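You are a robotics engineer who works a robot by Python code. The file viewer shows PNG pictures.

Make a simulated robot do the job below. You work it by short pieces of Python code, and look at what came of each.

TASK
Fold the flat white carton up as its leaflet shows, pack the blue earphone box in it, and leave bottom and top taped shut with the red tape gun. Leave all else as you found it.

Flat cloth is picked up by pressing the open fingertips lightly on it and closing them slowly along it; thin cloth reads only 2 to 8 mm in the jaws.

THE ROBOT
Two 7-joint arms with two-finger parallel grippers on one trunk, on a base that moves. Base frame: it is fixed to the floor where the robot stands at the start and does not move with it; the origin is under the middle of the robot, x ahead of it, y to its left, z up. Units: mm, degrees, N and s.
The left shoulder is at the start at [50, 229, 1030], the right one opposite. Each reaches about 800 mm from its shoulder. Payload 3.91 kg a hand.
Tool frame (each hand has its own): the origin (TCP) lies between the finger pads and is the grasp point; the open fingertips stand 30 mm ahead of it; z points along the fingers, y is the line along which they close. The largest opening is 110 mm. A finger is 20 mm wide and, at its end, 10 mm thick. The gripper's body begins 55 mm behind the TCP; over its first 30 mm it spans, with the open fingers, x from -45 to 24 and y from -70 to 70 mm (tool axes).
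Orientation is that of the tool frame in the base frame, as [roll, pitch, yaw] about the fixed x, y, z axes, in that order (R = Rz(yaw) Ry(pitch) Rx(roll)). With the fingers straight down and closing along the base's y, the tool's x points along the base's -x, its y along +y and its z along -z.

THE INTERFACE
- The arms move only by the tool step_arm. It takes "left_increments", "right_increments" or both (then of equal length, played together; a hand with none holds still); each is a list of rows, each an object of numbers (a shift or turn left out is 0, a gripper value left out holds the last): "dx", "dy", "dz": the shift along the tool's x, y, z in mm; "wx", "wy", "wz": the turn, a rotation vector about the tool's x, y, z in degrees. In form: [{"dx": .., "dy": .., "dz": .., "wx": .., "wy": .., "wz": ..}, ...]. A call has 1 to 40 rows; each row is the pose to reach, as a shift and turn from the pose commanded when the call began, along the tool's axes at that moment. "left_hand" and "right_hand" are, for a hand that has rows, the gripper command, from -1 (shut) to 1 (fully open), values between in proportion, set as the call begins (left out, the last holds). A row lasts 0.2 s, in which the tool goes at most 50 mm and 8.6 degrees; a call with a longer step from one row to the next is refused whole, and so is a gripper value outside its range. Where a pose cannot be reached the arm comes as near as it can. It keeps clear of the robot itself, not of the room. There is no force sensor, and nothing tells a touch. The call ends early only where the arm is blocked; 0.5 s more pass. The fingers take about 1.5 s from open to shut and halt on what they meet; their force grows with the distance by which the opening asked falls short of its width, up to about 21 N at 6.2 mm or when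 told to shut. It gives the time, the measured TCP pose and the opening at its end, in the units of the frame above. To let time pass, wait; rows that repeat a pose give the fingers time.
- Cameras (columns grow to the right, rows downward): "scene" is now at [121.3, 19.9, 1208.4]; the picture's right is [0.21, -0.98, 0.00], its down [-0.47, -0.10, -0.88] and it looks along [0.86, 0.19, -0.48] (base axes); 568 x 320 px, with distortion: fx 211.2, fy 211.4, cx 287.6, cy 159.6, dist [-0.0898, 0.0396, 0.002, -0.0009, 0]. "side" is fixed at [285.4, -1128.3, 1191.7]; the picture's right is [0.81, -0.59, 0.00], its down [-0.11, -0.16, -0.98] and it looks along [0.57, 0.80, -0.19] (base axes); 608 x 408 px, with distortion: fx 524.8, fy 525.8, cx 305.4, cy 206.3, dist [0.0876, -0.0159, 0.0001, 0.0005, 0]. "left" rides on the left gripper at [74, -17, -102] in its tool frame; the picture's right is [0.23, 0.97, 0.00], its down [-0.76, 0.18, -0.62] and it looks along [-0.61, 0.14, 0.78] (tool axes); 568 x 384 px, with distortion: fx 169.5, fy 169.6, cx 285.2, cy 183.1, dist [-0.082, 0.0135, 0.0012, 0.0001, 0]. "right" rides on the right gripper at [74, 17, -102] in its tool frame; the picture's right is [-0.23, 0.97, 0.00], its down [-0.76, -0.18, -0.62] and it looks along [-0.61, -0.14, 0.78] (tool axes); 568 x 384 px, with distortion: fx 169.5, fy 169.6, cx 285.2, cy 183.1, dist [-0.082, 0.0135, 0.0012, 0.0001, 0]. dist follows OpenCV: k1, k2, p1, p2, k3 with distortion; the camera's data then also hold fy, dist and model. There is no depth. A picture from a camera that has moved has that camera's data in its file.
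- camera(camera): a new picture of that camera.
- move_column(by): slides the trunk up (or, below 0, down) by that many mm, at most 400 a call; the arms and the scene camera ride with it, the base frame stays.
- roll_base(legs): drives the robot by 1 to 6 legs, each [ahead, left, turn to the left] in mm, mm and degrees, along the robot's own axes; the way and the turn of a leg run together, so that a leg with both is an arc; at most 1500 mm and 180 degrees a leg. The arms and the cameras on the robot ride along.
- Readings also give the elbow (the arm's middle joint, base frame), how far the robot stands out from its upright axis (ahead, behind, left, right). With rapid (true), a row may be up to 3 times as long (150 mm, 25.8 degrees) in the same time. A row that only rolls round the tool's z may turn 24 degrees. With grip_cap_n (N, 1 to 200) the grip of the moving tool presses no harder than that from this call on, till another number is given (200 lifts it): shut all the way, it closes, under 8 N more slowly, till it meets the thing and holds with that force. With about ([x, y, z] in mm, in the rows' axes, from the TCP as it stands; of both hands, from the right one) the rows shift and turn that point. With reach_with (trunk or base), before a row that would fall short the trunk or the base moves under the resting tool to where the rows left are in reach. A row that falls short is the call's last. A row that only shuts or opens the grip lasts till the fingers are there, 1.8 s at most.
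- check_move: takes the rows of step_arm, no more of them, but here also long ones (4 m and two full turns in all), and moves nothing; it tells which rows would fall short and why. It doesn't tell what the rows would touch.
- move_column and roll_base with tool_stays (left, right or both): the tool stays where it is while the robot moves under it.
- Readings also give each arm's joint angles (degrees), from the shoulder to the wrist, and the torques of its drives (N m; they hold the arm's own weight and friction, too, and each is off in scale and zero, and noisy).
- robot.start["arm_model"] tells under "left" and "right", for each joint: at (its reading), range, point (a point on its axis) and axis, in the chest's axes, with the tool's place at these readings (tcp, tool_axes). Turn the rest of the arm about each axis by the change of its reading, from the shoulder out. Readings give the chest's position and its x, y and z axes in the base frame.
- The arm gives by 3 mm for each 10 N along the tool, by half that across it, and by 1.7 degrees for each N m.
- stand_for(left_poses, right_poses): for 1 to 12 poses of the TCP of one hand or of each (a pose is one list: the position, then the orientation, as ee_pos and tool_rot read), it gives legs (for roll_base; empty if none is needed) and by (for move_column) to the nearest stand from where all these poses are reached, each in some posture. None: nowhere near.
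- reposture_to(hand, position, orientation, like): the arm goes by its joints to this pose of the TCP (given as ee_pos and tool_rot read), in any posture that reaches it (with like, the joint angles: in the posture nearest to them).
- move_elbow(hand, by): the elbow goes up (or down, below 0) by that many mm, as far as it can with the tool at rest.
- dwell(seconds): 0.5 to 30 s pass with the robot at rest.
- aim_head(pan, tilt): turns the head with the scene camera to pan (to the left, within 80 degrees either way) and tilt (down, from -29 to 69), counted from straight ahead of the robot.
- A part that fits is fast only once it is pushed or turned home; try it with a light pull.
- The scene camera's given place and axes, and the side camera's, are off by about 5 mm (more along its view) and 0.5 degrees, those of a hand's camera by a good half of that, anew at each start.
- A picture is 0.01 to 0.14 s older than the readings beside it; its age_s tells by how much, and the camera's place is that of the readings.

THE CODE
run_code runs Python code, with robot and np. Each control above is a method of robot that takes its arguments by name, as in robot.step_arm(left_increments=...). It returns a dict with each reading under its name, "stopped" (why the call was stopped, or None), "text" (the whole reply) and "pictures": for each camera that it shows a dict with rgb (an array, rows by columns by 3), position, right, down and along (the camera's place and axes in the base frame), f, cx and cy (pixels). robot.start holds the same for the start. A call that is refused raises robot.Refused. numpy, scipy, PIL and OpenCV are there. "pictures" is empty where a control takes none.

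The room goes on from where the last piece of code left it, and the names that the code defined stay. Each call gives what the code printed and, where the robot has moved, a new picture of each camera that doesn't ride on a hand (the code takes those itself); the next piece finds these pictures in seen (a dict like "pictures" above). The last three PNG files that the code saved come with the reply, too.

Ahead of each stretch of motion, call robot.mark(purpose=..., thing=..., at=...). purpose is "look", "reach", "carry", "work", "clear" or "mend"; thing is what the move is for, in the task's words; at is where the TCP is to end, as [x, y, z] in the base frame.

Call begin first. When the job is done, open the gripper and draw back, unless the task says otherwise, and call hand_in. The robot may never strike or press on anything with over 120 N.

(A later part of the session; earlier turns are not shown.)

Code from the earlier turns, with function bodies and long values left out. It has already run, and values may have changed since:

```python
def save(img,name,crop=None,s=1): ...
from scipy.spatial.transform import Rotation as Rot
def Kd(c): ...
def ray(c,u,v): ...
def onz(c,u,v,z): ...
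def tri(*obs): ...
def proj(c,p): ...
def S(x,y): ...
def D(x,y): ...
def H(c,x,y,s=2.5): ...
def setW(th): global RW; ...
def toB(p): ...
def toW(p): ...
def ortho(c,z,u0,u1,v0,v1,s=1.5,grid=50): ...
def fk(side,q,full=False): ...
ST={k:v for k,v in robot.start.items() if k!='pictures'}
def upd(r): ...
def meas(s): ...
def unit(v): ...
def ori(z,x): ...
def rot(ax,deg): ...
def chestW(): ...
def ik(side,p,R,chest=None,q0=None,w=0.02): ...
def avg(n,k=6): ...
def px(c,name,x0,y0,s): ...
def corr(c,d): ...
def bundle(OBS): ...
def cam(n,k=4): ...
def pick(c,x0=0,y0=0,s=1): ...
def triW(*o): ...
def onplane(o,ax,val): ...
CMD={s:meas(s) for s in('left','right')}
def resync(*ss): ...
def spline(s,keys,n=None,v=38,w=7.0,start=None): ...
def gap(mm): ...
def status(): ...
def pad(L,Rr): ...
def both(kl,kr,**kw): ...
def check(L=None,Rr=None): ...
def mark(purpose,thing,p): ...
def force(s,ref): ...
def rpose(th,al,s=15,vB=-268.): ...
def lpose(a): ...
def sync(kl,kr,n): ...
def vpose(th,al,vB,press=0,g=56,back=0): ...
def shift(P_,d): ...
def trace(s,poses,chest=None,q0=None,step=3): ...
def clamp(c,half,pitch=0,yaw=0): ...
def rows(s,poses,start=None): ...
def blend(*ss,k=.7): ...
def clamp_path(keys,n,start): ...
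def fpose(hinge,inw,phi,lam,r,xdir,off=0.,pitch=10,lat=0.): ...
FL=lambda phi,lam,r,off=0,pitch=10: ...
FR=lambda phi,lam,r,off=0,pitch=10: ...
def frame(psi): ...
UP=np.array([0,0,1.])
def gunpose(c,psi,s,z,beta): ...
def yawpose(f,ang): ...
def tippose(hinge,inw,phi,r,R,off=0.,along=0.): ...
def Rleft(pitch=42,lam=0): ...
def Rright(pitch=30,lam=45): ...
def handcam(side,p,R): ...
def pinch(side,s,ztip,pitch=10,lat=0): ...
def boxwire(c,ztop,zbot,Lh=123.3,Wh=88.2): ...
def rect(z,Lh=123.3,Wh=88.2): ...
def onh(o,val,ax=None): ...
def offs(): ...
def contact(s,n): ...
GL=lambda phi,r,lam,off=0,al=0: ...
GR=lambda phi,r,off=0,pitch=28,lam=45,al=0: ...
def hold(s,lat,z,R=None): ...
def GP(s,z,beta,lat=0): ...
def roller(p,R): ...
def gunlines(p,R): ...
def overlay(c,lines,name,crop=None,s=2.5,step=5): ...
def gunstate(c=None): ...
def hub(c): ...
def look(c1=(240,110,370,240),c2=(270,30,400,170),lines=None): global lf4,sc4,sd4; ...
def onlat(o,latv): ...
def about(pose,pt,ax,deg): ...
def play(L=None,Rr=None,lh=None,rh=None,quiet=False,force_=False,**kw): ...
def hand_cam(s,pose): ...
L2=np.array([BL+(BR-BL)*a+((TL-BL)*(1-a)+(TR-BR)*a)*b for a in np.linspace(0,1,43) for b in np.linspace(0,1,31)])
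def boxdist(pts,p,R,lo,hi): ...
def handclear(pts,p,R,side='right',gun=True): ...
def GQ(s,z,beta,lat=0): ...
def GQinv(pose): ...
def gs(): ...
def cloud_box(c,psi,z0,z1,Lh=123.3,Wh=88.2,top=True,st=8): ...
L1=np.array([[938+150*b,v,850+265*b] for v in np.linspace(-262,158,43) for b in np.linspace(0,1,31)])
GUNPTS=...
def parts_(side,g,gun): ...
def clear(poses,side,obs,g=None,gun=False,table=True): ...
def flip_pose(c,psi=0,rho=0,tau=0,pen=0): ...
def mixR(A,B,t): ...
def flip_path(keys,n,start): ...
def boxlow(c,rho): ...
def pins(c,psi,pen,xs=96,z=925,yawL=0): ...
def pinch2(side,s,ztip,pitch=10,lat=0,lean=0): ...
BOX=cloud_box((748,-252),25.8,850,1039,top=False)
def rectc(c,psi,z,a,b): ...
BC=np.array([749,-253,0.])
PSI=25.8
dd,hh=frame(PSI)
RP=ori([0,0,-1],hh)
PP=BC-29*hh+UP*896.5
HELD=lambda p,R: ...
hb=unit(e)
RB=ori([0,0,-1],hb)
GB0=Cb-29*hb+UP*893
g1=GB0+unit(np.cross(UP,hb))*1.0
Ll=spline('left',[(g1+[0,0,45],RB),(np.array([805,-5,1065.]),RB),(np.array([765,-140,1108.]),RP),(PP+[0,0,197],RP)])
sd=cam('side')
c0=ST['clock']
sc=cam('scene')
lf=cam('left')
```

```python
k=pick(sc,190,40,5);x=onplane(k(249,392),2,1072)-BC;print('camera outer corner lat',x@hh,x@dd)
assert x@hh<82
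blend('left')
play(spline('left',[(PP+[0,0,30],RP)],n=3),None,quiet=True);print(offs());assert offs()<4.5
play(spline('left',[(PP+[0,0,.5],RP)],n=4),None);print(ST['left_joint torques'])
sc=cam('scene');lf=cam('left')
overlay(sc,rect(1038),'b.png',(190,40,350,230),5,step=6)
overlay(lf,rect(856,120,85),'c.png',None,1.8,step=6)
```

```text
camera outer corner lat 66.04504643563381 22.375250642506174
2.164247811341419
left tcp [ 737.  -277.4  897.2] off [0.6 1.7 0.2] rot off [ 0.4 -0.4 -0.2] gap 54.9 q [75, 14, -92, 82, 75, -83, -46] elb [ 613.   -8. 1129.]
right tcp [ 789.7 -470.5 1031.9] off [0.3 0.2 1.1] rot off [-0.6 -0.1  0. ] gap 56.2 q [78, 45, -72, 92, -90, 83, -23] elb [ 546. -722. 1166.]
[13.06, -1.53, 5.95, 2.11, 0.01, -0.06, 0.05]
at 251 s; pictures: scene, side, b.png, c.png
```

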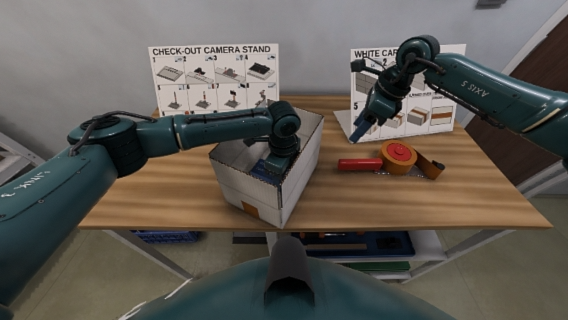

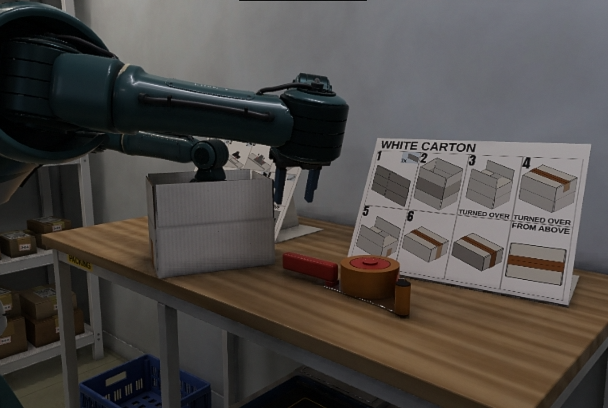

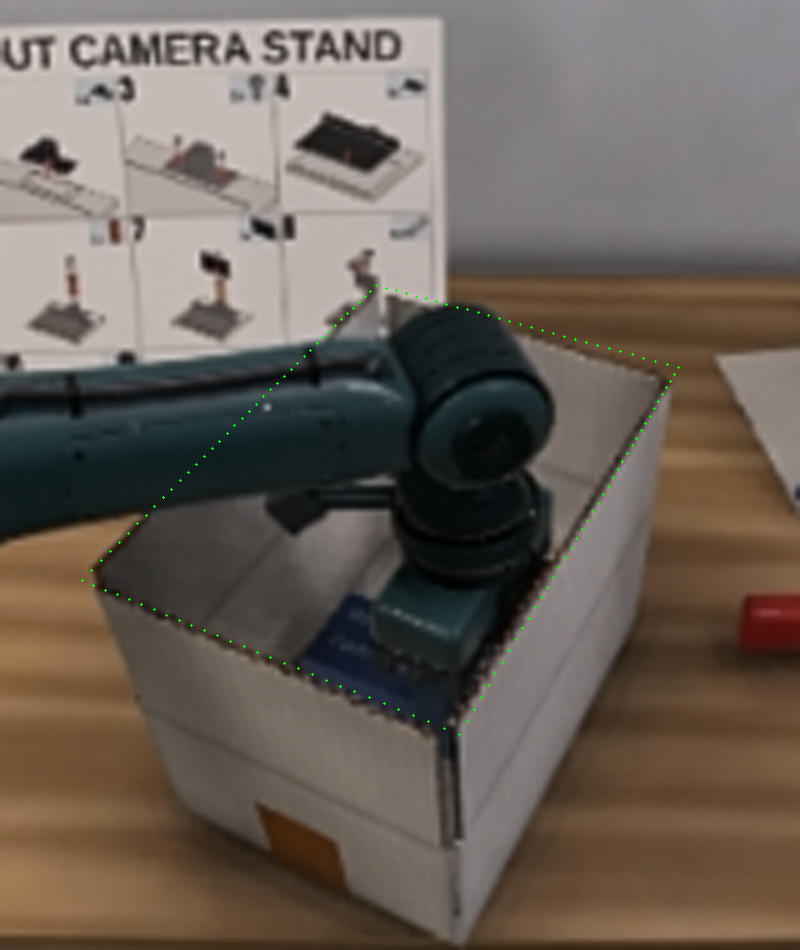

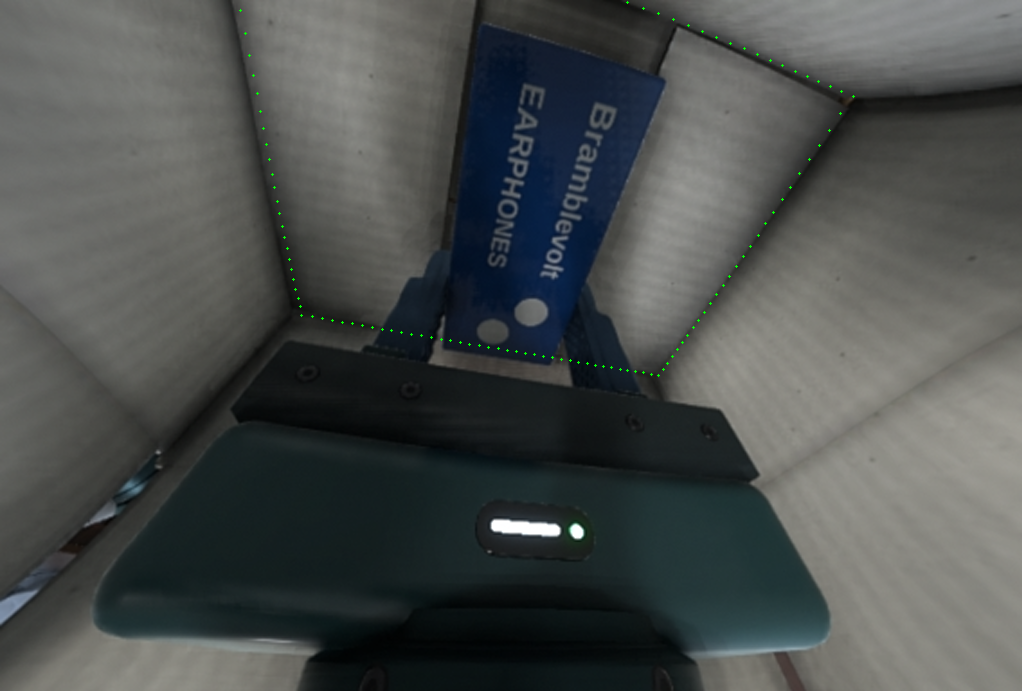

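```python
play([shift(CMD['left'],[0,0,-1.2])],None,quiet=True)
mark('clear','blue earphone box',PP+[0,0,190])
play(lh=72,quiet=True)
HS=950.5
SL=lambda s,zt_:pinch2('left',s,zt_,pitch=2,lat=-16)
SR=lambda s,zt_:pinch2('right',s,zt_,pitch=7,lat=-8)
L_a=spline('left',[(PP+[0,0,30],RP),(PP+[0,0,130],RP)],v=30)
play(L_a,None,quiet=True);print(offs())
kl=[(PP+[0,0,192]+dd*12,RP),SL(130,1062),SL(168,1045),SL(166,HS+60)]
kr=[(np.array([840,-455,1045.]),SR(170,1012)[1]),shift(SR(182,1015),-hh*60),SR(174,1012),SR(166,HS+60)]
Ll,Rr=sync(kl,kr,[3,4,2,2])
BOX=cloud_box(BC,PSI,850,1039,122,88.2,top=False)
clear(Ll,'left',{'box':BOX},66);clear(Rr,'right',{'box':BOX,'L1':L1,'L2':L2},56)
sweep=[(160,HS+58),(129,HS+51),(107,HS+30),(100.5,HS+1.5),(100.5,HS-48),(119.5,HS-48)]
check(Ll+[SL(*x) for x in sweep],Rr+[SR(*x) for x in sweep])
trace('left',Ll[-1:]+[SL(*x) for x in sweep],step=1);trace('right',Rr[-1:]+[SR(*x) for x in sweep],step=1)
```

```text
1.6117915061443833
left {'box': (0, 'f+', 9), 'table': (160, 'f+', 10)}
right {'box': (3, 'f-', 10), 'L1': (111, 'f+', 9), 'L2': (98, 'f+', 4), 'table': (155, 'f+', 0)}
every row is in reach
left 0 [ 592. -196. 1040.] [101.  34. -96. 128.  97. -87. -23.] 0.0 0.0 [ 584.   97. 1255.]
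left 1 [ 598. -199. 1038.] [102.  33. -97. 126.  97. -86. -24.] 0.0 0.0 [ 586.   94. 1257.]
left 2 [ 625. -212. 1031.] [101.  30. -98. 120.  96. -85. -27.] 0.0 0.0 [ 595.   79. 1253.]
left 3 [ 645. -222. 1010.] [  98.   28. -100.  115.   93.  -83.  -30.] 0.0 0.0 [ 602.   67. 1243.]
left 4 [ 651. -225.  982.] [  94.   27. -101.  113.   89.  -82.  -30.] 0.0 0.0 [ 606.   63. 1223.]
left 5 [ 651. -225.  932.] [  86.   27. -101.  111.   81.  -81.  -30.] 0.0 0.0 [ 606.   61. 1181.]
left 6 [ 634. -216.  932.] [  86.   29. -102.  115.   80.  -81.  -28.] 0.0 0.0 [ 602.   71. 1181.]
left 6 [ 634. -216.  932.] [  86.   28. -102.  115.   80.  -81.  -28.] 0.0 0.0 [ 602.   71. 1182.]
right 0 [ 893. -336. 1040.] [ 92.   4. -89.  40. -86.  86. -28.] 0.0 0.0 [ 630. -518. 1217.]
right 1 [ 888. -333. 1038.] [ 93.   5. -91.  43. -84.  85. -26.] 0.0 0.0 [ 630. -524. 1220.]
right 2 [ 860. -320. 1031.] [ 93.   9. -93.  55. -84.  83. -18.] 0.0 0.0 [ 629. -544. 1220.]
right 3 [ 840. -310. 1010.] [ 91.  10. -94.  62. -85.  80. -13.] 0.0 0.0 [ 628. -553. 1212.]
right 4 [ 834. -307.  982.] [ 89.  10. -96.  63. -87.  78. -12.] 0.0 0.0 [ 628. -554. 1198.]
right 5 [ 834. -307.  932.] [ 84.   9. -97.  61. -90.  74. -12.] 0.0 0.0 [ 627. -549. 1171.]
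right 6 [ 852. -316.  932.] [ 84.   8. -96.  55. -89.  74. -17.] 0.0 0.0 [ 627. -542. 1169.]
right 6 [ 852. -316.  932.] [ 84.   8. -96.  55. -89.  74. -17.] 0.0 0.0 [ 627. -542. 1169.]
at 254 s; pictures: scene, side
```

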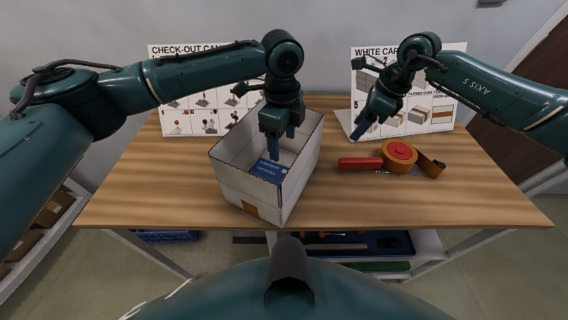

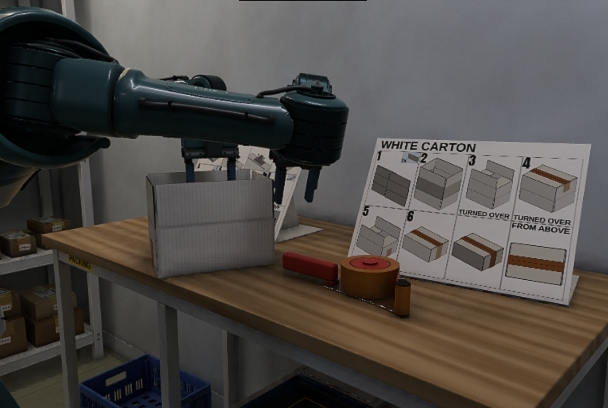

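```python
blend('left','right')
kl=[(PP+[0,0,192]+dd*15,RP),SL(150,1060),SL(176,1036),SL(169,HS+60)]
kr=[(np.array([840,-455,1045.]),SR(170,1012)[1]),shift(SR(182,1015),-hh*60),SR(176,1012),SR(169,HS+60)]
Ll,Rr=sync(kl,kr,[3,5,2,2])
clear(Ll,'left',{'box':BOX},56);clear(Rr,'right',{'box':BOX,'L1':L1,'L2':L2},56)
mark('reach','short top flaps of the carton',Rr[-1][0])
c0=ST['clock'];play(Ll,Rr,lh=56,rh=56);print(ST['clock']-c0)
sc=cam('scene');sd=cam('side');lf=cam('left');rc=cam('right')
overlay(sc,rect(1036,120.4,86.6),'b.png',(170,40,400,240),4.2,step=6)
overlay(lf,rect(1035.5,120.4,86.6),'c.png',None,1.8,step=4);overlay(rc,rect(1035.5,120.4,86.6),'a.png',None,1.8,step=4)
```

```text
left {'box': (6, 'f+', 11), 'table': (160, 'f+', 11)}
right {'box': (6, 'f-', 11), 'L1': (110, 'f+', 10), 'L2': (98, 'f+', 5), 'table': (156, 'f+', 0)}
left tcp [ 591.  -196.9 1041.1] off [ 1.6 -2.2  0.6] rot off [-0.2  0.3  0. ] gap 55.9 q [90, 34, -86, 128, 92, -95, -22] elb [ 587.  100. 1210.]
right tcp [ 896.8 -338.5 1040. ] off [ 0.7 -1.4 -0.3] rot off [ 0.1 -0.3  0.3] gap 56.2 q [88, 3, -78, 38, -97, 89, -30] elb [ 627. -512. 1204.]
2.8999999999999773
at 257 s; pictures: scene, side, b.png, c.png, a.png
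```

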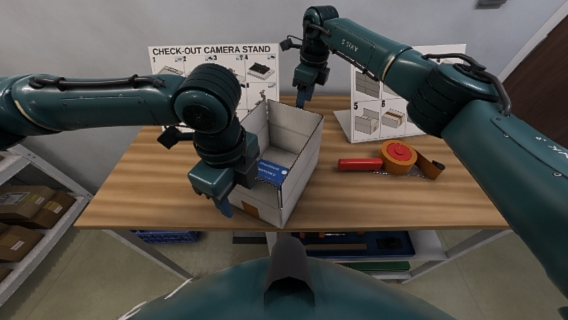

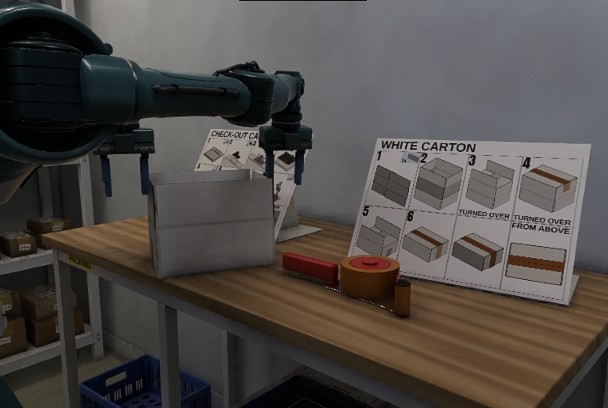

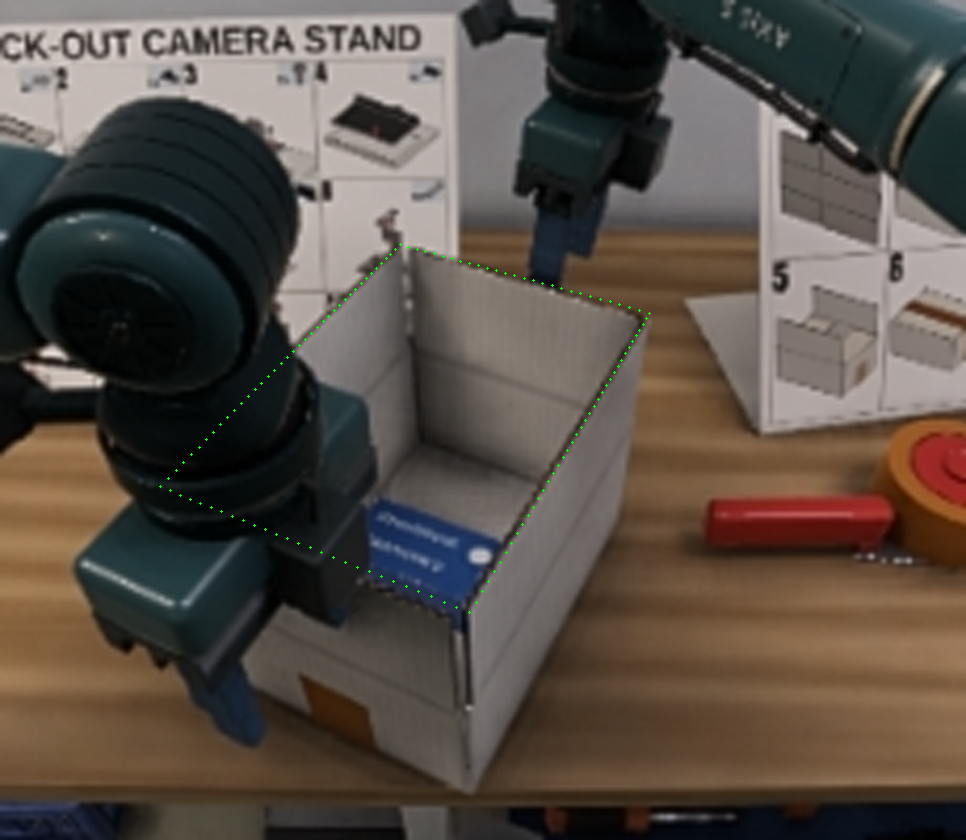

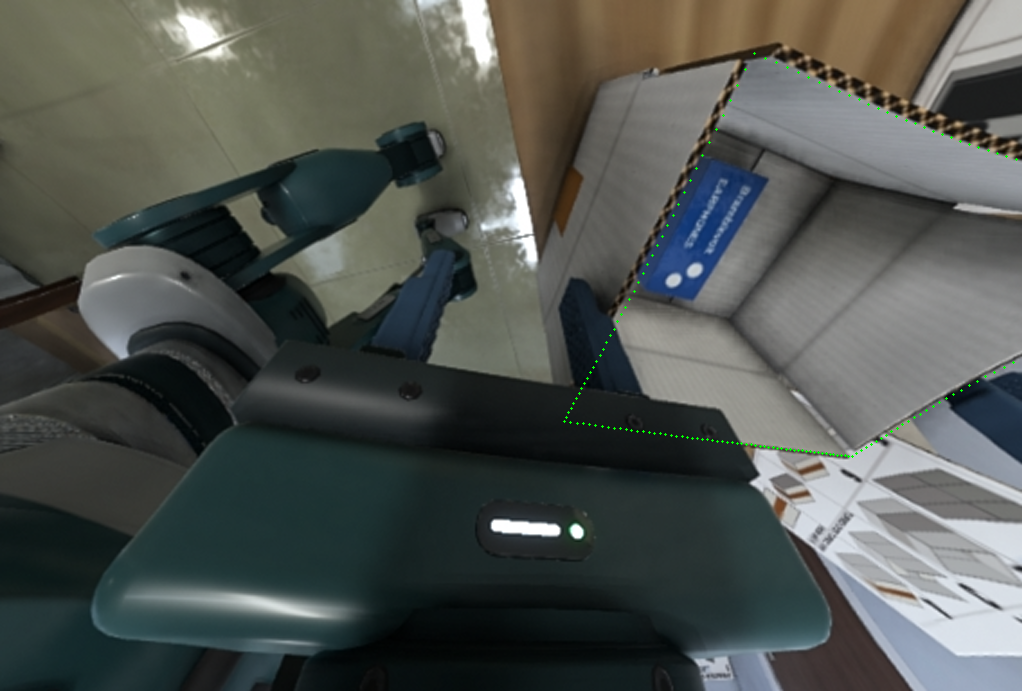

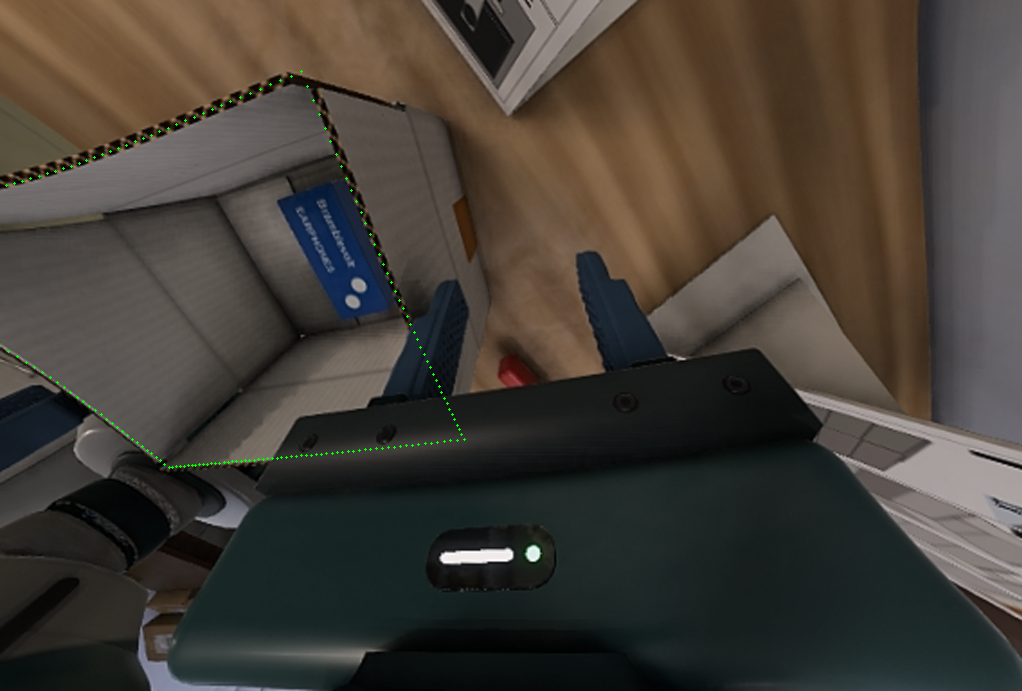

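```python
blend('left','right');BC=BC+.7*dd
tl=np.array(ST['left_joint torques']);tr=np.array(ST['right_joint torques'])
sw=[(159,HS+58),(129,HS+51),(107,HS+30),(101,HS+2)]
Ll,Rr=sync([SL(*x) for x in sw],[SR(*x) for x in sw],[2,3,3,3])
mark('work','short top flaps of the carton',SR(119.5,HS-48)[0])
play(Ll,Rr);print(force('left',tl),force('right',tr))
sc=cam('scene');sd=cam('side');lf=cam('left');rc=cam('right')
overlay(sd,rect(HS,122,88.2),'b.png',(120,100,320,290),4.5,step=6)
overlay(lf,rect(HS,122,88.2),'c.png',None,1.8,step=4);overlay(rc,rect(HS,122,88.2),'a.png',None,1.8,step=4)
```

```text
left tcp [ 647.6 -224.2  985. ] off [-2.4 -0.1  2.5] rot off [ 0.1 -0.6  0.1] gap 55.7 q [84, 28, -90, 113, 83, -91, -30] elb [ 601.   68. 1180.]
right tcp [ 833.9 -305.   984.4] off [-0.4  2.1  2.1] rot off [ 0.3  0.6 -0. ] gap 56.1 q [81, 10, -81, 62, -99, 86, -13] elb [ 624. -551. 1165.]
[ 1.2 -1.3 -1.1] [-0.2 -0.8  3. ]
at 259 s; pictures: scene, side, b.png, c.png, a.png
```

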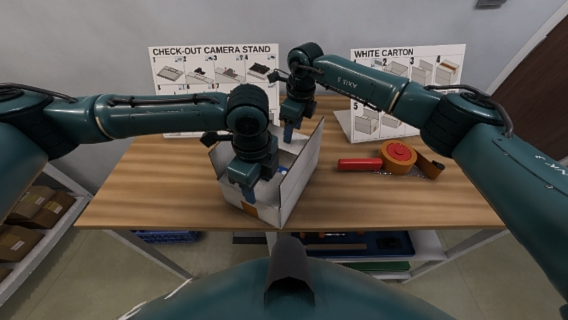

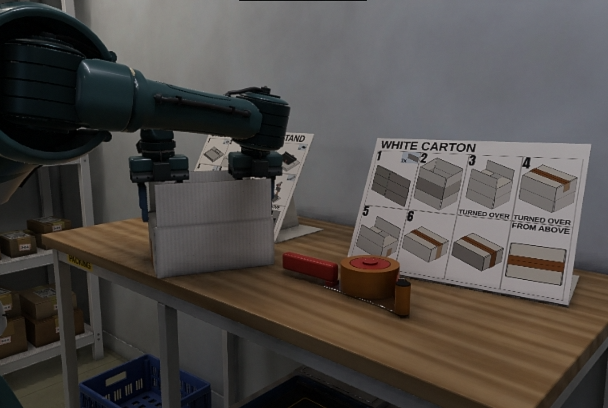

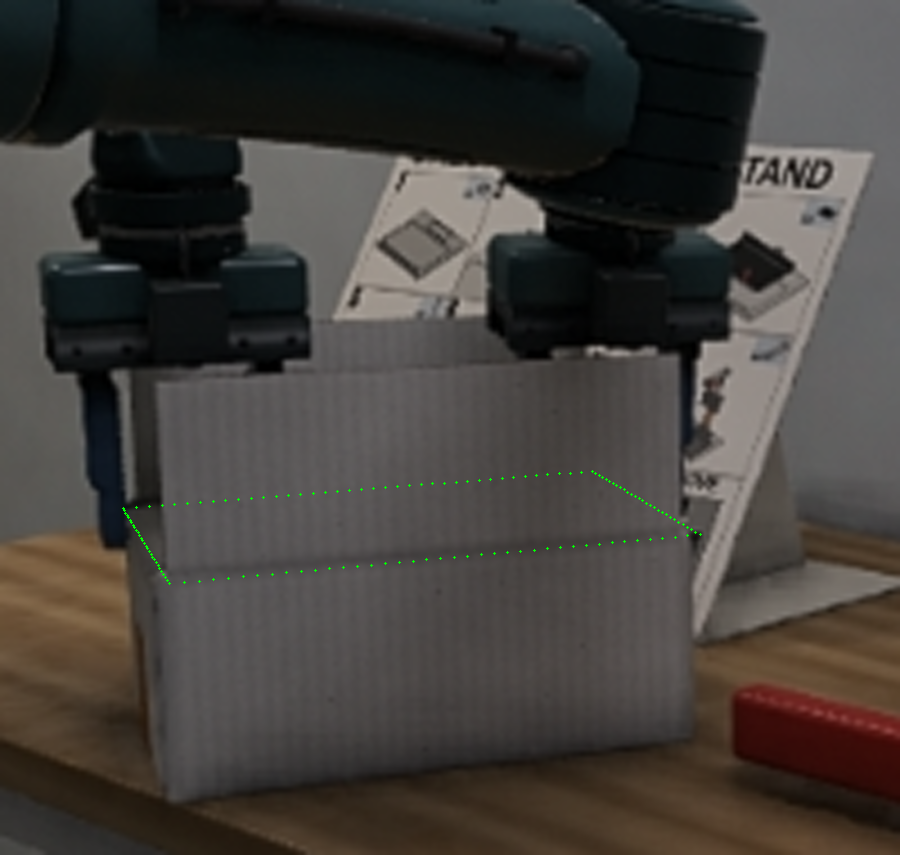

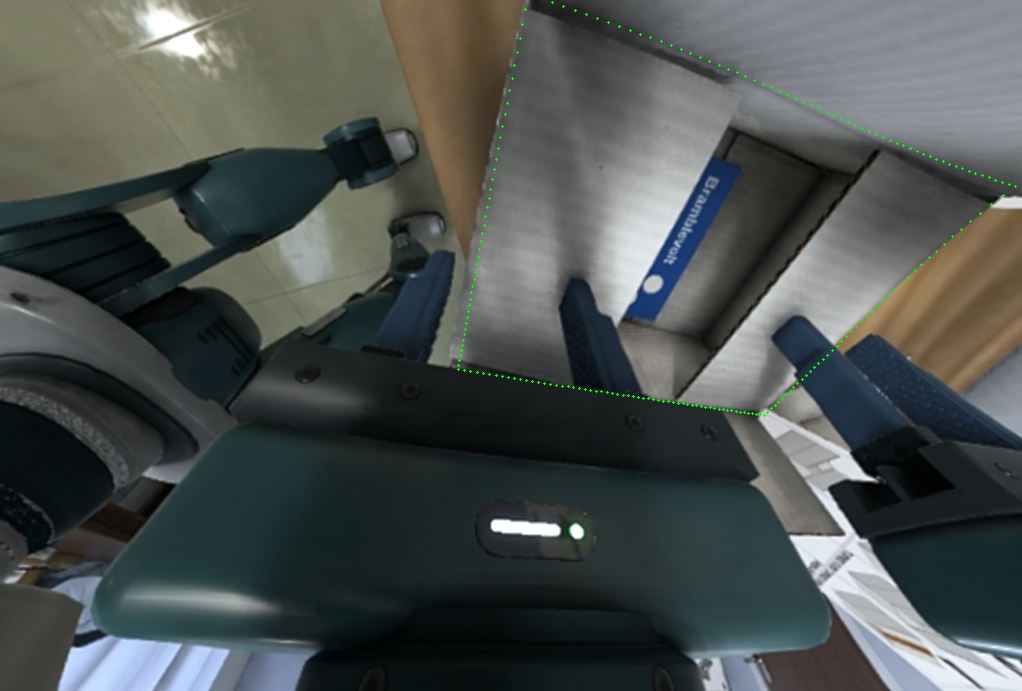

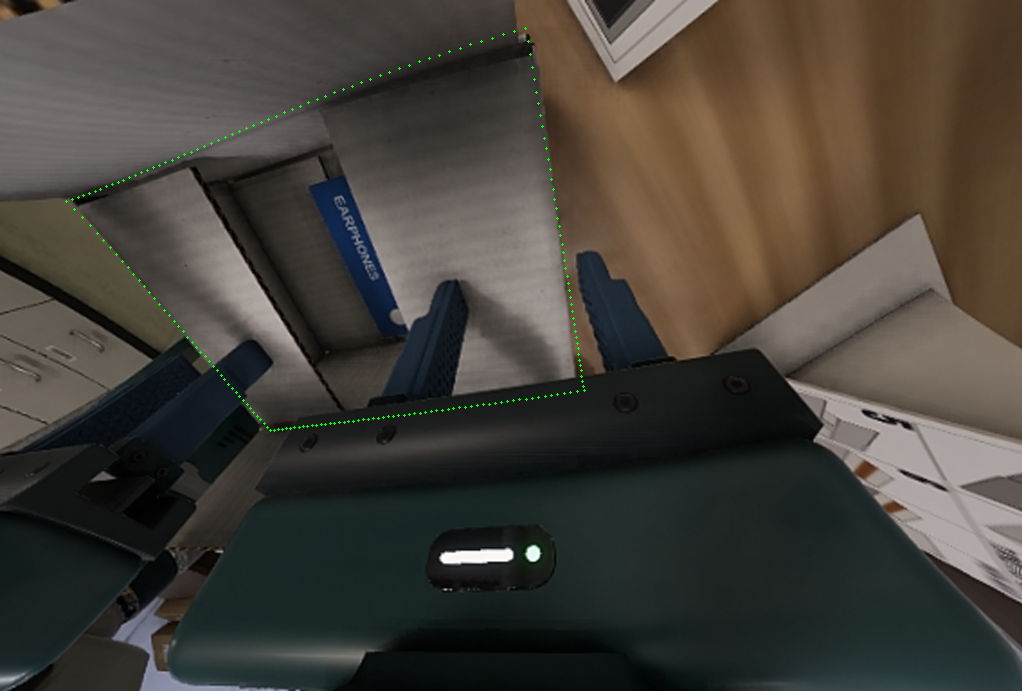

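```python
play(*sync([SL(100.5,HS-48)],[SR(100.5,HS-48)],[5]))
assert offs()<6.5
Ll,Rr=sync([SL(119.5,HS-48)],[SR(119.5,HS-48)],[4])
play(Ll+[Ll[-1]]*4,Rr+[Rr[-1]]*4,lh=0,rh=0,grip_cap_n=12)
sd=cam('side');lf=cam('left');save(lf['rgb'],'c.png',None,1.5)
mark('clear','short top flaps of the carton',SR(100.5,HS+45)[0])
ks=[(101,HS-46),(100.5,HS-4),(100.5,HS+45)]
play(*sync([SL(*x) for x in ks],[SR(*x) for x in ks],[5,3,3]),lh=56,rh=56,grip_cap_n=200)
sc=cam('scene');sd=cam('side');lf=cam('left');rc=cam('right')
overlay(lf,rect(HS,122,88.2)+rect(HS+1.6,35.4,82),'b.png',None,1.8,step=4);overlay(rc,rect(HS,122,88.2)+rect(HS+1.6,35.4,82),'a.png',None,1.8,step=4)
```

```text
left tcp [ 649.9 -223.3  934.5] off [-0.6  1.   2. ] rot off [ 0.1 -0.6  0.1] gap 56.1 q [80, 27, -95, 111, 77, -86, -31] elb [ 601.   68. 1158.]
right tcp [ 831.8 -304.2  933.9] off [-2.   2.8  1.6] rot off [ 0.4  0.6 -0. ] gap 56.1 q [77, 9, -83, 61, -101, 81, -13] elb [ 619. -546. 1139.]
left tcp [ 633.4 -215.4  932.9] off [0.  0.6 0.4] rot off [-0.1 -0.6  0.2] gap 15.1 q [80, 30, -96, 116, 76, -86, -28] elb [ 594.   78. 1156.]
right tcp [ 849.6 -312.9  930.2] off [-1.3  2.3 -2.1] rot off [ 0.3  0.6 -0. ] gap 14.1 q [77, 8, -83, 54, -101, 80, -18] elb [ 621. -541. 1140.]
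left tcp [ 649.3 -222.6 1026.4] off [-1.2  1.7  0.9] rot off [0.2 0.1 0. ] gap 55.5 q [89, 28, -88, 113, 89, -94, -30] elb [ 603.   68. 1203.]
right tcp [ 832.7 -306.8 1024.8] off [-1.1  0.1 -0.5] rot off [ 0.2 -0.1 -0.4] gap 55.8 q [85, 10, -80, 64, -97, 89, -11] elb [ 628. -550. 1181.]
at 266 s; pictures: scene, side, c.png, b.png, a.png
```

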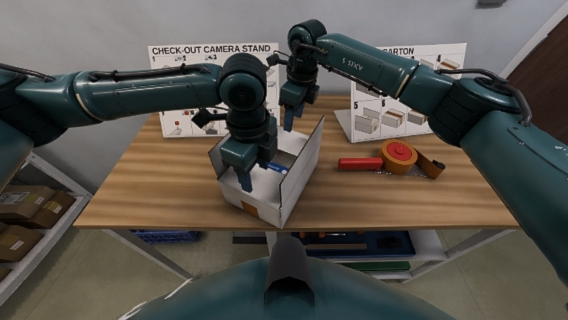

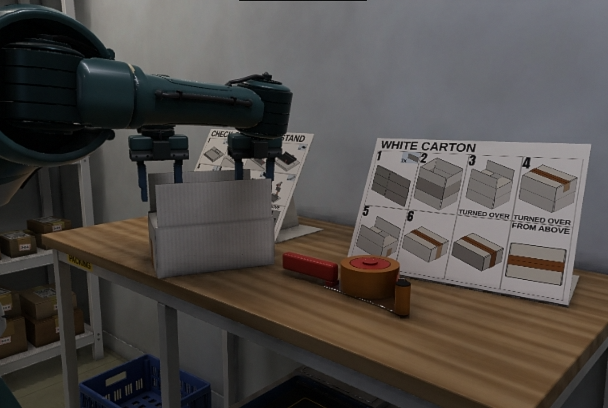

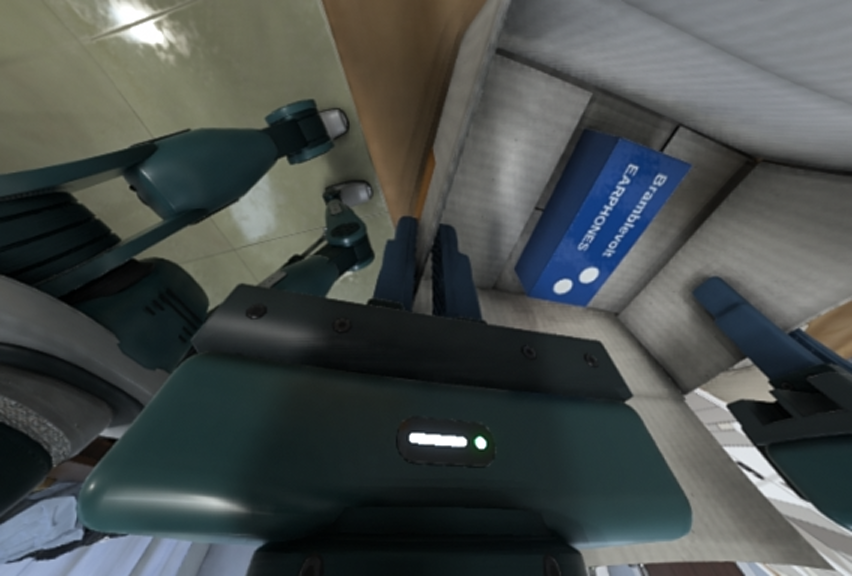

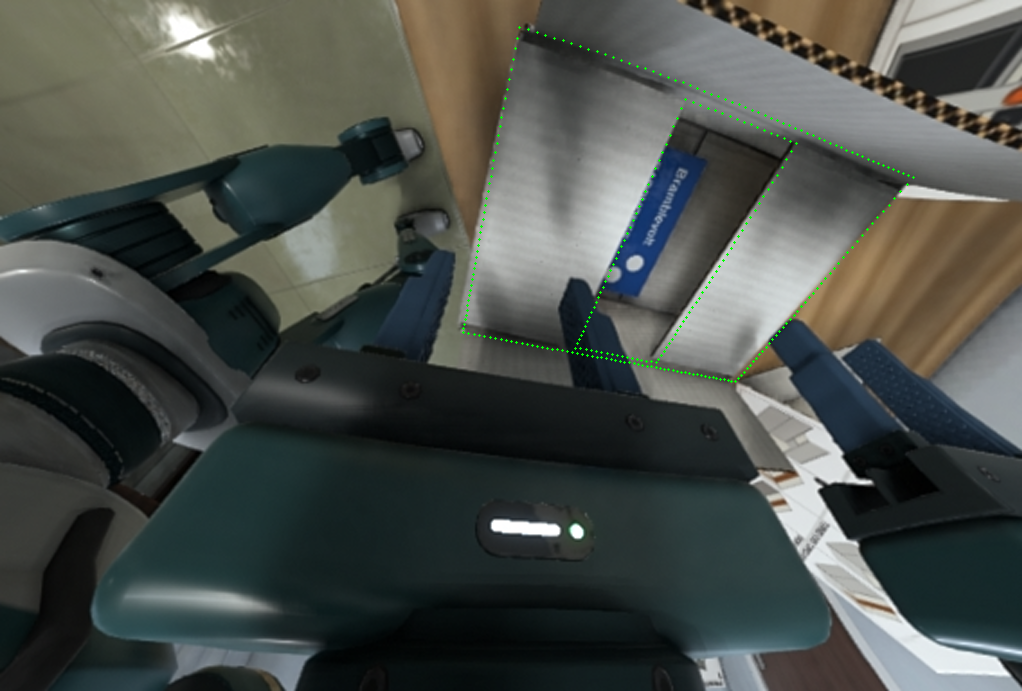

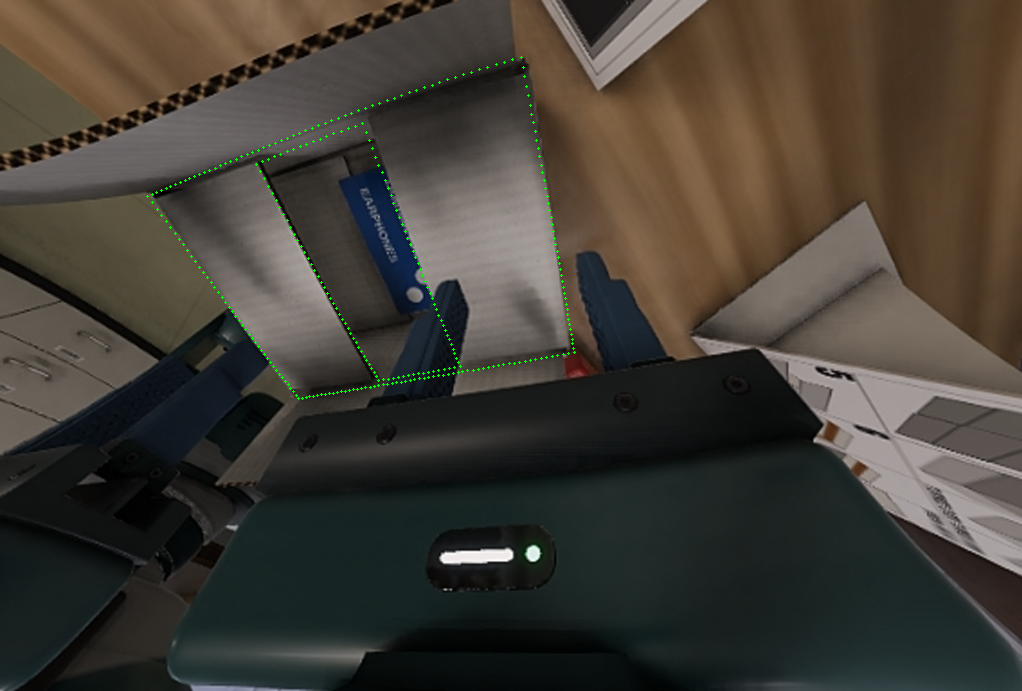

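```python
blend('left','right');ZH=954.
GL=lambda phi,r,lam,off=0,al=0:tippose(BC+86*hh+UP*ZH,-hh,phi,r,Rleft(42,lam),off,al)
GR=lambda phi,r,off=0,pitch=28,lam=45,al=0:tippose(BC-86*hh+UP*ZH,hh,phi,r,Rright(pitch,lam),off,al)
S=np.linspace(-120,120,41)
BOX=np.r_[cloud_box(BC,PSI,850,953,122,88.2),np.array([BC+dd*s+hh*t+UP*z for s in S for t in(-87,87) for z in np.arange(953,1040,6)])]
tipat=lambda s,l_,z,R:(BC+dd*s+hh*l_+UP*z-30*R[:,2],R)
R0l,R0r=CMD['left'][1],CMD['right'][1];R1l,R1r=Rleft(42,15),Rright(28,45)
kl=[tipat(98,-8,1054,mixR(R0l,R1l,.1)),tipat(55,70,1066,mixR(R0l,R1l,.5)),tipat(15,116,1048,mixR(R0l,R1l,.82)),GL(0,62,15,12)]
kr=[tipat(-98,-14,1054,mixR(R0r,R1r,.1)),tipat(-55,-75,1066,mixR(R0r,R1r,.5)),tipat(-15,-116,1048,mixR(R0r,R1r,.82)),GR(0,62,12)]
Ll,Rr=sync(kl,kr,[3,6,5,4])
clear(Ll[:4],'left',{'box':BOX},56);clear(Rr[:4],'right',{'box':BOX},56);clear(Ll[4:],'left',{'box':BOX,'L1':L1},10);clear(Rr[4:],'right',{'box':BOX,'L2':L2,'gun':GUNPTS},10)
fl=[GL(3,62,15),GL(28,62,12,al=-2),GL(50,60,8,al=-4),GL(68,60,4,al=-6),GL(86,61,0,al=-6)]
fr=[GR(3,62),GR(28,62,al=1.5),GR(50,62,al=3),GR(68,62,al=4.5),GR(86,61,al=4.5)]
check(Ll+fl+[hold(31.5,1,951)],Rr+fr)
trace('left',Ll+fl,q0=ST['left_joint angles']);trace('right',Rr+fr,q0=ST['right_joint angles'])
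print([round(np.degrees(Rot.from_matrix(a[1].T@b[1]).magnitude()),1) for a,b in zip(Ll,Ll[1:])],[round(np.degrees(Rot.from_matrix(a[1].T@b[1]).magnitude()),1) for a,b in zip(Rr,Rr[1:])])
```

```text
left {'box': (61, 'f-', 0), 'table': (171, 'f-', 0)}
right {'box': (53, 'f+', 3), 'table': (168, 'f+', 0)}
left {'box': (5, 'f-', 13), 'L1': (193, 'f+', 13), 'table': (155, 'f+', 13)}
right {'box': (7, 'f-', 13), 'L2': (181, 'cam', 13), 'gun': (134, 'rail', 13), 'table': (150, 'f+', 13)}
every row is in reach
left 0 [ 651. -222. 1052.] [101.  29. -95. 113.  98. -87. -29.] 0.0 0.0 [ 595.   72. 1257.]
left 3 [ 662. -210. 1087.] [103.  35. -91. 113. 102. -85. -22.] 0.0 0.0 [ 578.  101. 1264.]
left 6 [ 699. -175. 1093.] [ 98.  45. -87. 112. 100. -79. -15.] 0.0 0.0 [ 550.  144. 1242.]
left 9 [ 736. -148. 1092.] [ 91.  51. -81. 110.  96. -73.  -5.] 0.0 0.0 [ 528.  170. 1214.]
left 12 [ 769. -129. 1078.] [ 83.  55. -76. 109.  89. -65.   8.] 0.0 0.0 [ 512.  183. 1187.]
left 15 [ 779. -130. 1057.] [ 75.  56. -73. 112.  78. -57.  26.] 0.0 0.0 [ 501.  188. 1164.]
left 18 [ 774. -153. 1038.] [ 71.  54. -73. 116.  66. -54.  43.] 0.0 0.0 [ 505.  182. 1147.]
left 21 [ 751. -214. 1009.] [ 70.  42. -79. 120.  45. -66.  57.] 0.0 0.0 [ 548.  135. 1129.]
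left 22 [ 747. -223.  990.] [ 69.  39. -82. 120.  39. -69.  59.] 0.0 0.0 [ 555.  122. 1119.]
right 0 [ 833. -308. 1051.] [ 94.  11. -91.  62. -83.  85. -10.] 0.0 0.0 [ 625. -555. 1229.]
right 3 [ 827. -317. 1086.] [ 99.  12. -93.  60. -72.  87.  -4.] 0.0 0.0 [ 621. -564. 1252.]
right 6 [ 795. -342. 1091.] [ 97.  22. -91.  70. -64.  85.  11.] 0.0 0.0 [ 609. -615. 1244.]
right 9 [ 760. -364. 1091.] [ 95.  33. -89.  82. -58.  80.  26.] 0.0 0.0 [ 587. -668. 1230.]
right 12 [ 724. -382. 1076.] [ 89.  43. -86.  93. -55.  73.  39.] 0.0 0.0 [ 556. -715. 1203.]
right 15 [ 709. -382. 1055.] [ 81.  48. -82.  99. -55.  66.  48.] 0.0 0.0 [ 536. -735. 1173.]
right 18 [ 712. -360. 1035.] [ 75.  46. -79.  99. -57.  61.  54.] 0.0 0.0 [ 538. -727. 1151.]
right 21 [ 735. -302. 1004.] [ 73.  35. -80.  90. -61.  58.  55.] 0.0 0.0 [ 571. -679. 1131.]
right 22 [ 738. -297.  988.] [ 71.  33. -80.  88. -62.  57.  53.] 0.0 0.0 [ 572. -672. 1121.]
[np.float64(3.5), np.float64(3.5), np.float64(6.9), np.float64(6.9), np.float64(6.9), np.float64(6.9), np.float64(6.9), np.float64(6.9), np.float64(6.7), np.float64(6.7), np.float64(6.7), np.float64(6.7), np.float64(6.7), np.float64(4.7), np.float64(4.7), np.float64(4.7), np.float64(4.7)] [np.float64(3.0), np.float64(3.0), np.float64(6.0), np.float64(6.0), np.float64(6.0), np.float64(6.0), np.float64(6.0), np.float64(6.0), np.float64(5.8), np.float64(5.8), np.float64(5.8), np.float64(5.8), np.float64(5.8), np.float64(4.1), np.float64(4.1), np.float64(4.1), np.float64(4.1)]
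at 266 s; pictures: scene, side
```

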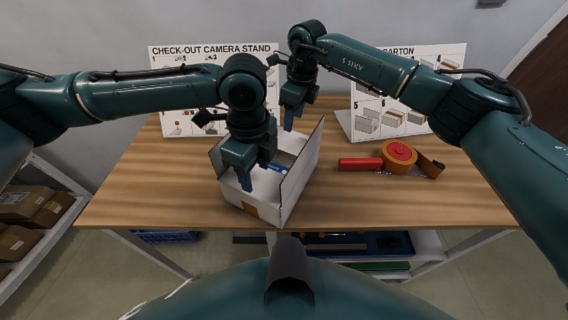

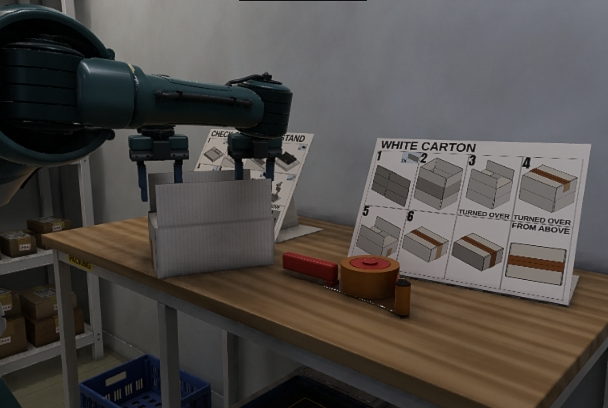

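```python
def centred(pose,phi,sg):
    p,R=pose;ph=np.radians(phi);n=sg*hh*np.cos(ph)+UP*np.sin(ph)
    cs=np.array([p+R@np.array([sx*8,sy*6,26.]) for sx in(-1,1) for sy in(-1,1)]);d=cs@n;w=np.exp(-(d-d.min())/.8);c=(cs*w[:,None]).sum(0)/w.sum()
    return (p-dd*((c-BC)@dd),R)
ks=[(3,62,15),(28,62,12),(50,60,8),(68,60,4),(86,61,0)]
fl=[centred(GL(*k),k[0],1) for k in ks];fr=[centred(GR(k[0],k[1]+(1 if k[0]>40 else 0)),k[0],-1) for k in ks]
print([round((a[0]-GL(*k)[0])@dd,1) for a,k in zip(fl,ks)],[round((a[0]-GR(k[0],k[1])[0])@dd,1) for a,k in zip(fr,ks)])
kl[-1]=centred(kl[-1],0,1);kr[-1]=centred(kr[-1],0,-1)
Ll,Rr=sync(kl,kr,[3,6,5,4])
mark('reach','long top flaps of the carton',Rr[-1][0])
play(Ll,Rr,lh=0,rh=0);blend('left','right')
tl=np.array(ST['left_joint torques']);tr=np.array(ST['right_joint torques'])
mark('work','long top flaps of the carton',fr[-1][0])
FLp,FRp=sync(fl,fr,[2,4,3,3,4])
play(FLp[:9],FRp[:9]);print(force('left',tl),force('right',tr))
sc=cam('scene');sd=cam('side')
overlay(sc,rect(953,122,88.2),'b.png',(170,60,400,240),4.2,step=6);overlay(sd,rect(953,122,88.2),'a.png',(120,100,320,290),4.5,step=6)
```

```text
[np.float64(-8.4), np.float64(-8.6), np.float64(-8.6), np.float64(-8.6), np.float64(-8.6)] [np.float64(8.9), np.float64(8.9), np.float64(8.9), np.float64(8.9), np.float64(8.9)]
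left tcp [ 788.1 -144.  1036.7] off [-0.4 -1.5 -0.8] rot off [-0.1 -0.3  0.2] gap 0.0 q [73, 55, -76, 113, 68, -52, 41] elb [ 506.  187. 1153.]
right tcp [ 698.4 -369.3 1036. ] off [1.  0.5 1.3] rot off [-0.3  0.   0.3] gap 0.0 q [61, 46, -61, 103, -67, 69, 60] elb [ 523. -730. 1103.]
left tcp [ 761.1 -198.4 1025.8] off [1.  3.7 2.2] rot off [ 0.3 -0.5  0.7] gap 0.0 q [74, 46, -79, 119, 51, -61, 56] elb [ 543.  151. 1146.]
right tcp [ 725.3 -312.6 1018.5] off [-0.4 -1.3  1. ] rot off [-0.1  0.3 -0.4] gap 0.0 q [63, 35, -64, 94, -72, 67, 61] elb [ 556. -682. 1092.]
[2.8 8.3 2.8] [-3.6 -9.3  1.4]
at 273 s; pictures: scene, side, b.png, a.png
```

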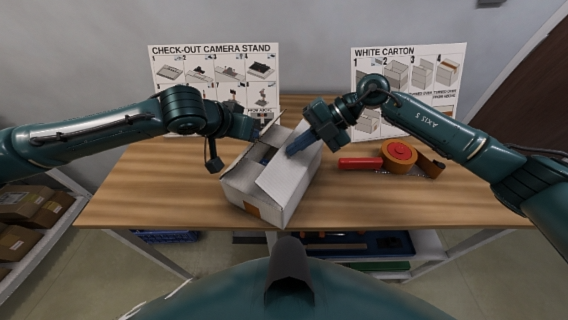

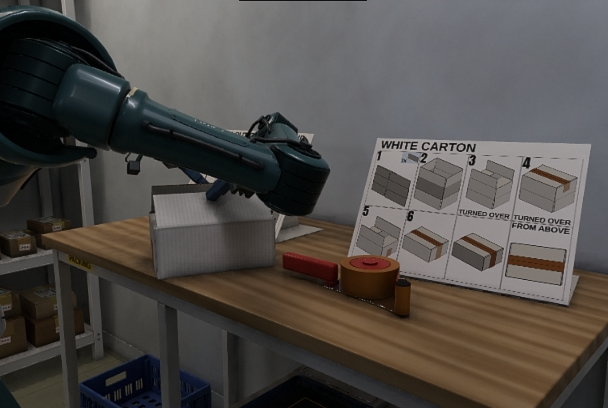

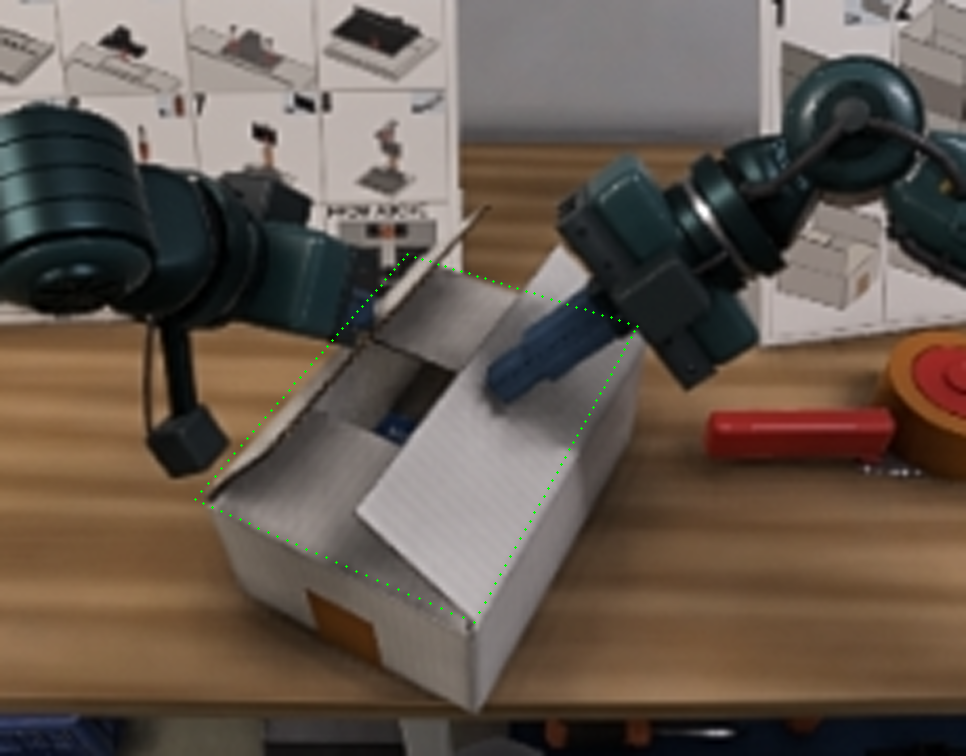

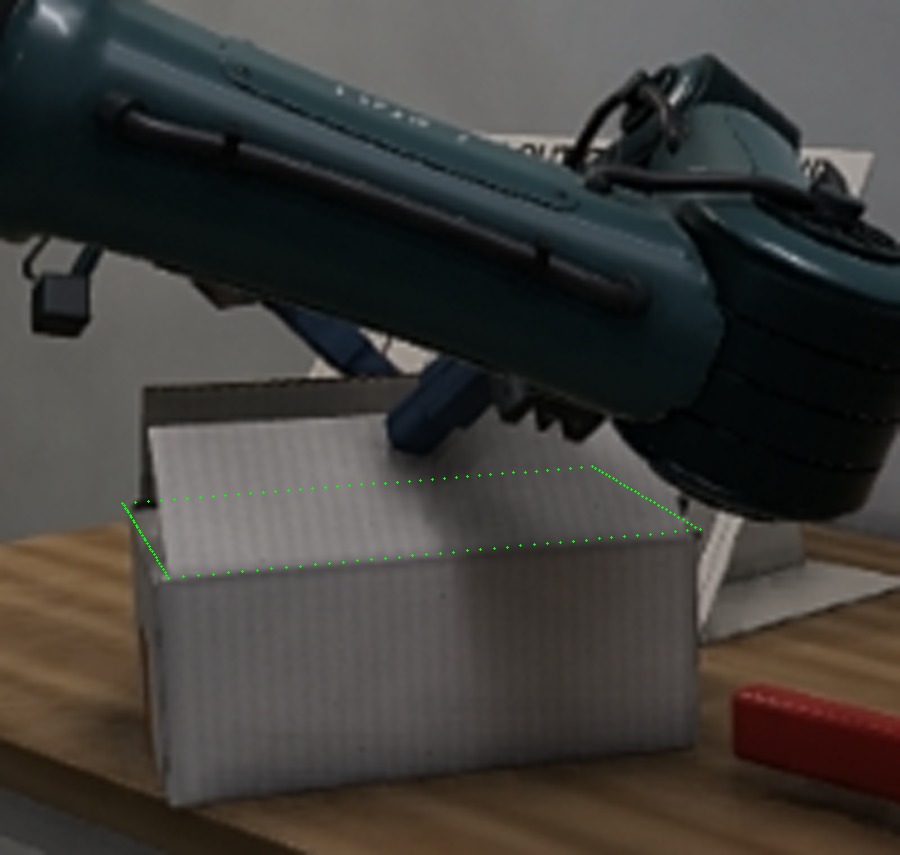

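```python
play(FLp[9:12],FRp[9:12]);assert offs()<7.5
play(FLp[12:],FRp[12:]);print(force('left',tl),force('right',tr))
sc=cam('scene');sd=cam('side');lf=cam('left')
overlay(sc,rect(954,122,88.2),'b.png',(170,60,400,240),4.2,step=6);overlay(sd,rect(954,122,88.2),'a.png',(120,100,320,290),4.5,step=6)
overlay(lf,rect(956,120,86)+[(BC+dd*120+UP*956,BC-dd*120+UP*956)],'c.png',None,1.8,step=4)
```

```text
left tcp [ 754.2 -213.1 1012.2] off [0.5 2.3 3.6] rot off [ 0.3 -0.3  0.3] gap 0.0 q [73, 43, -82, 120, 45, -65, 58] elb [ 550.  135. 1137.]
right tcp [ 731.2 -303.1 1005.9] off [ 0.6 -1.7  1.9] rot off [-0.1  0.3 -0.4] gap 0.0 q [62, 33, -65, 92, -73, 66, 60] elb [ 559. -670. 1084.]
left tcp [ 748.7 -222.6  993.4] off [-0.6  1.8  3.6] rot off [ 0.1 -0.4  0.4] gap 0.0 q [72, 40, -84, 120, 39, -68, 60] elb [ 556.  120. 1133.]
right tcp [ 733.5 -295.9  991.1] off [-0.5 -1.7  3.5] rot off [ 0.1  0.1 -0.2] gap 0.0 q [61, 31, -66, 90, -73, 65, 58] elb [ 563. -664. 1081.]
[3.3 6.6 4.2] [-2.8 -7.8  3.7]
at 275 s; pictures: scene, side, b.png, a.png, c.png
```

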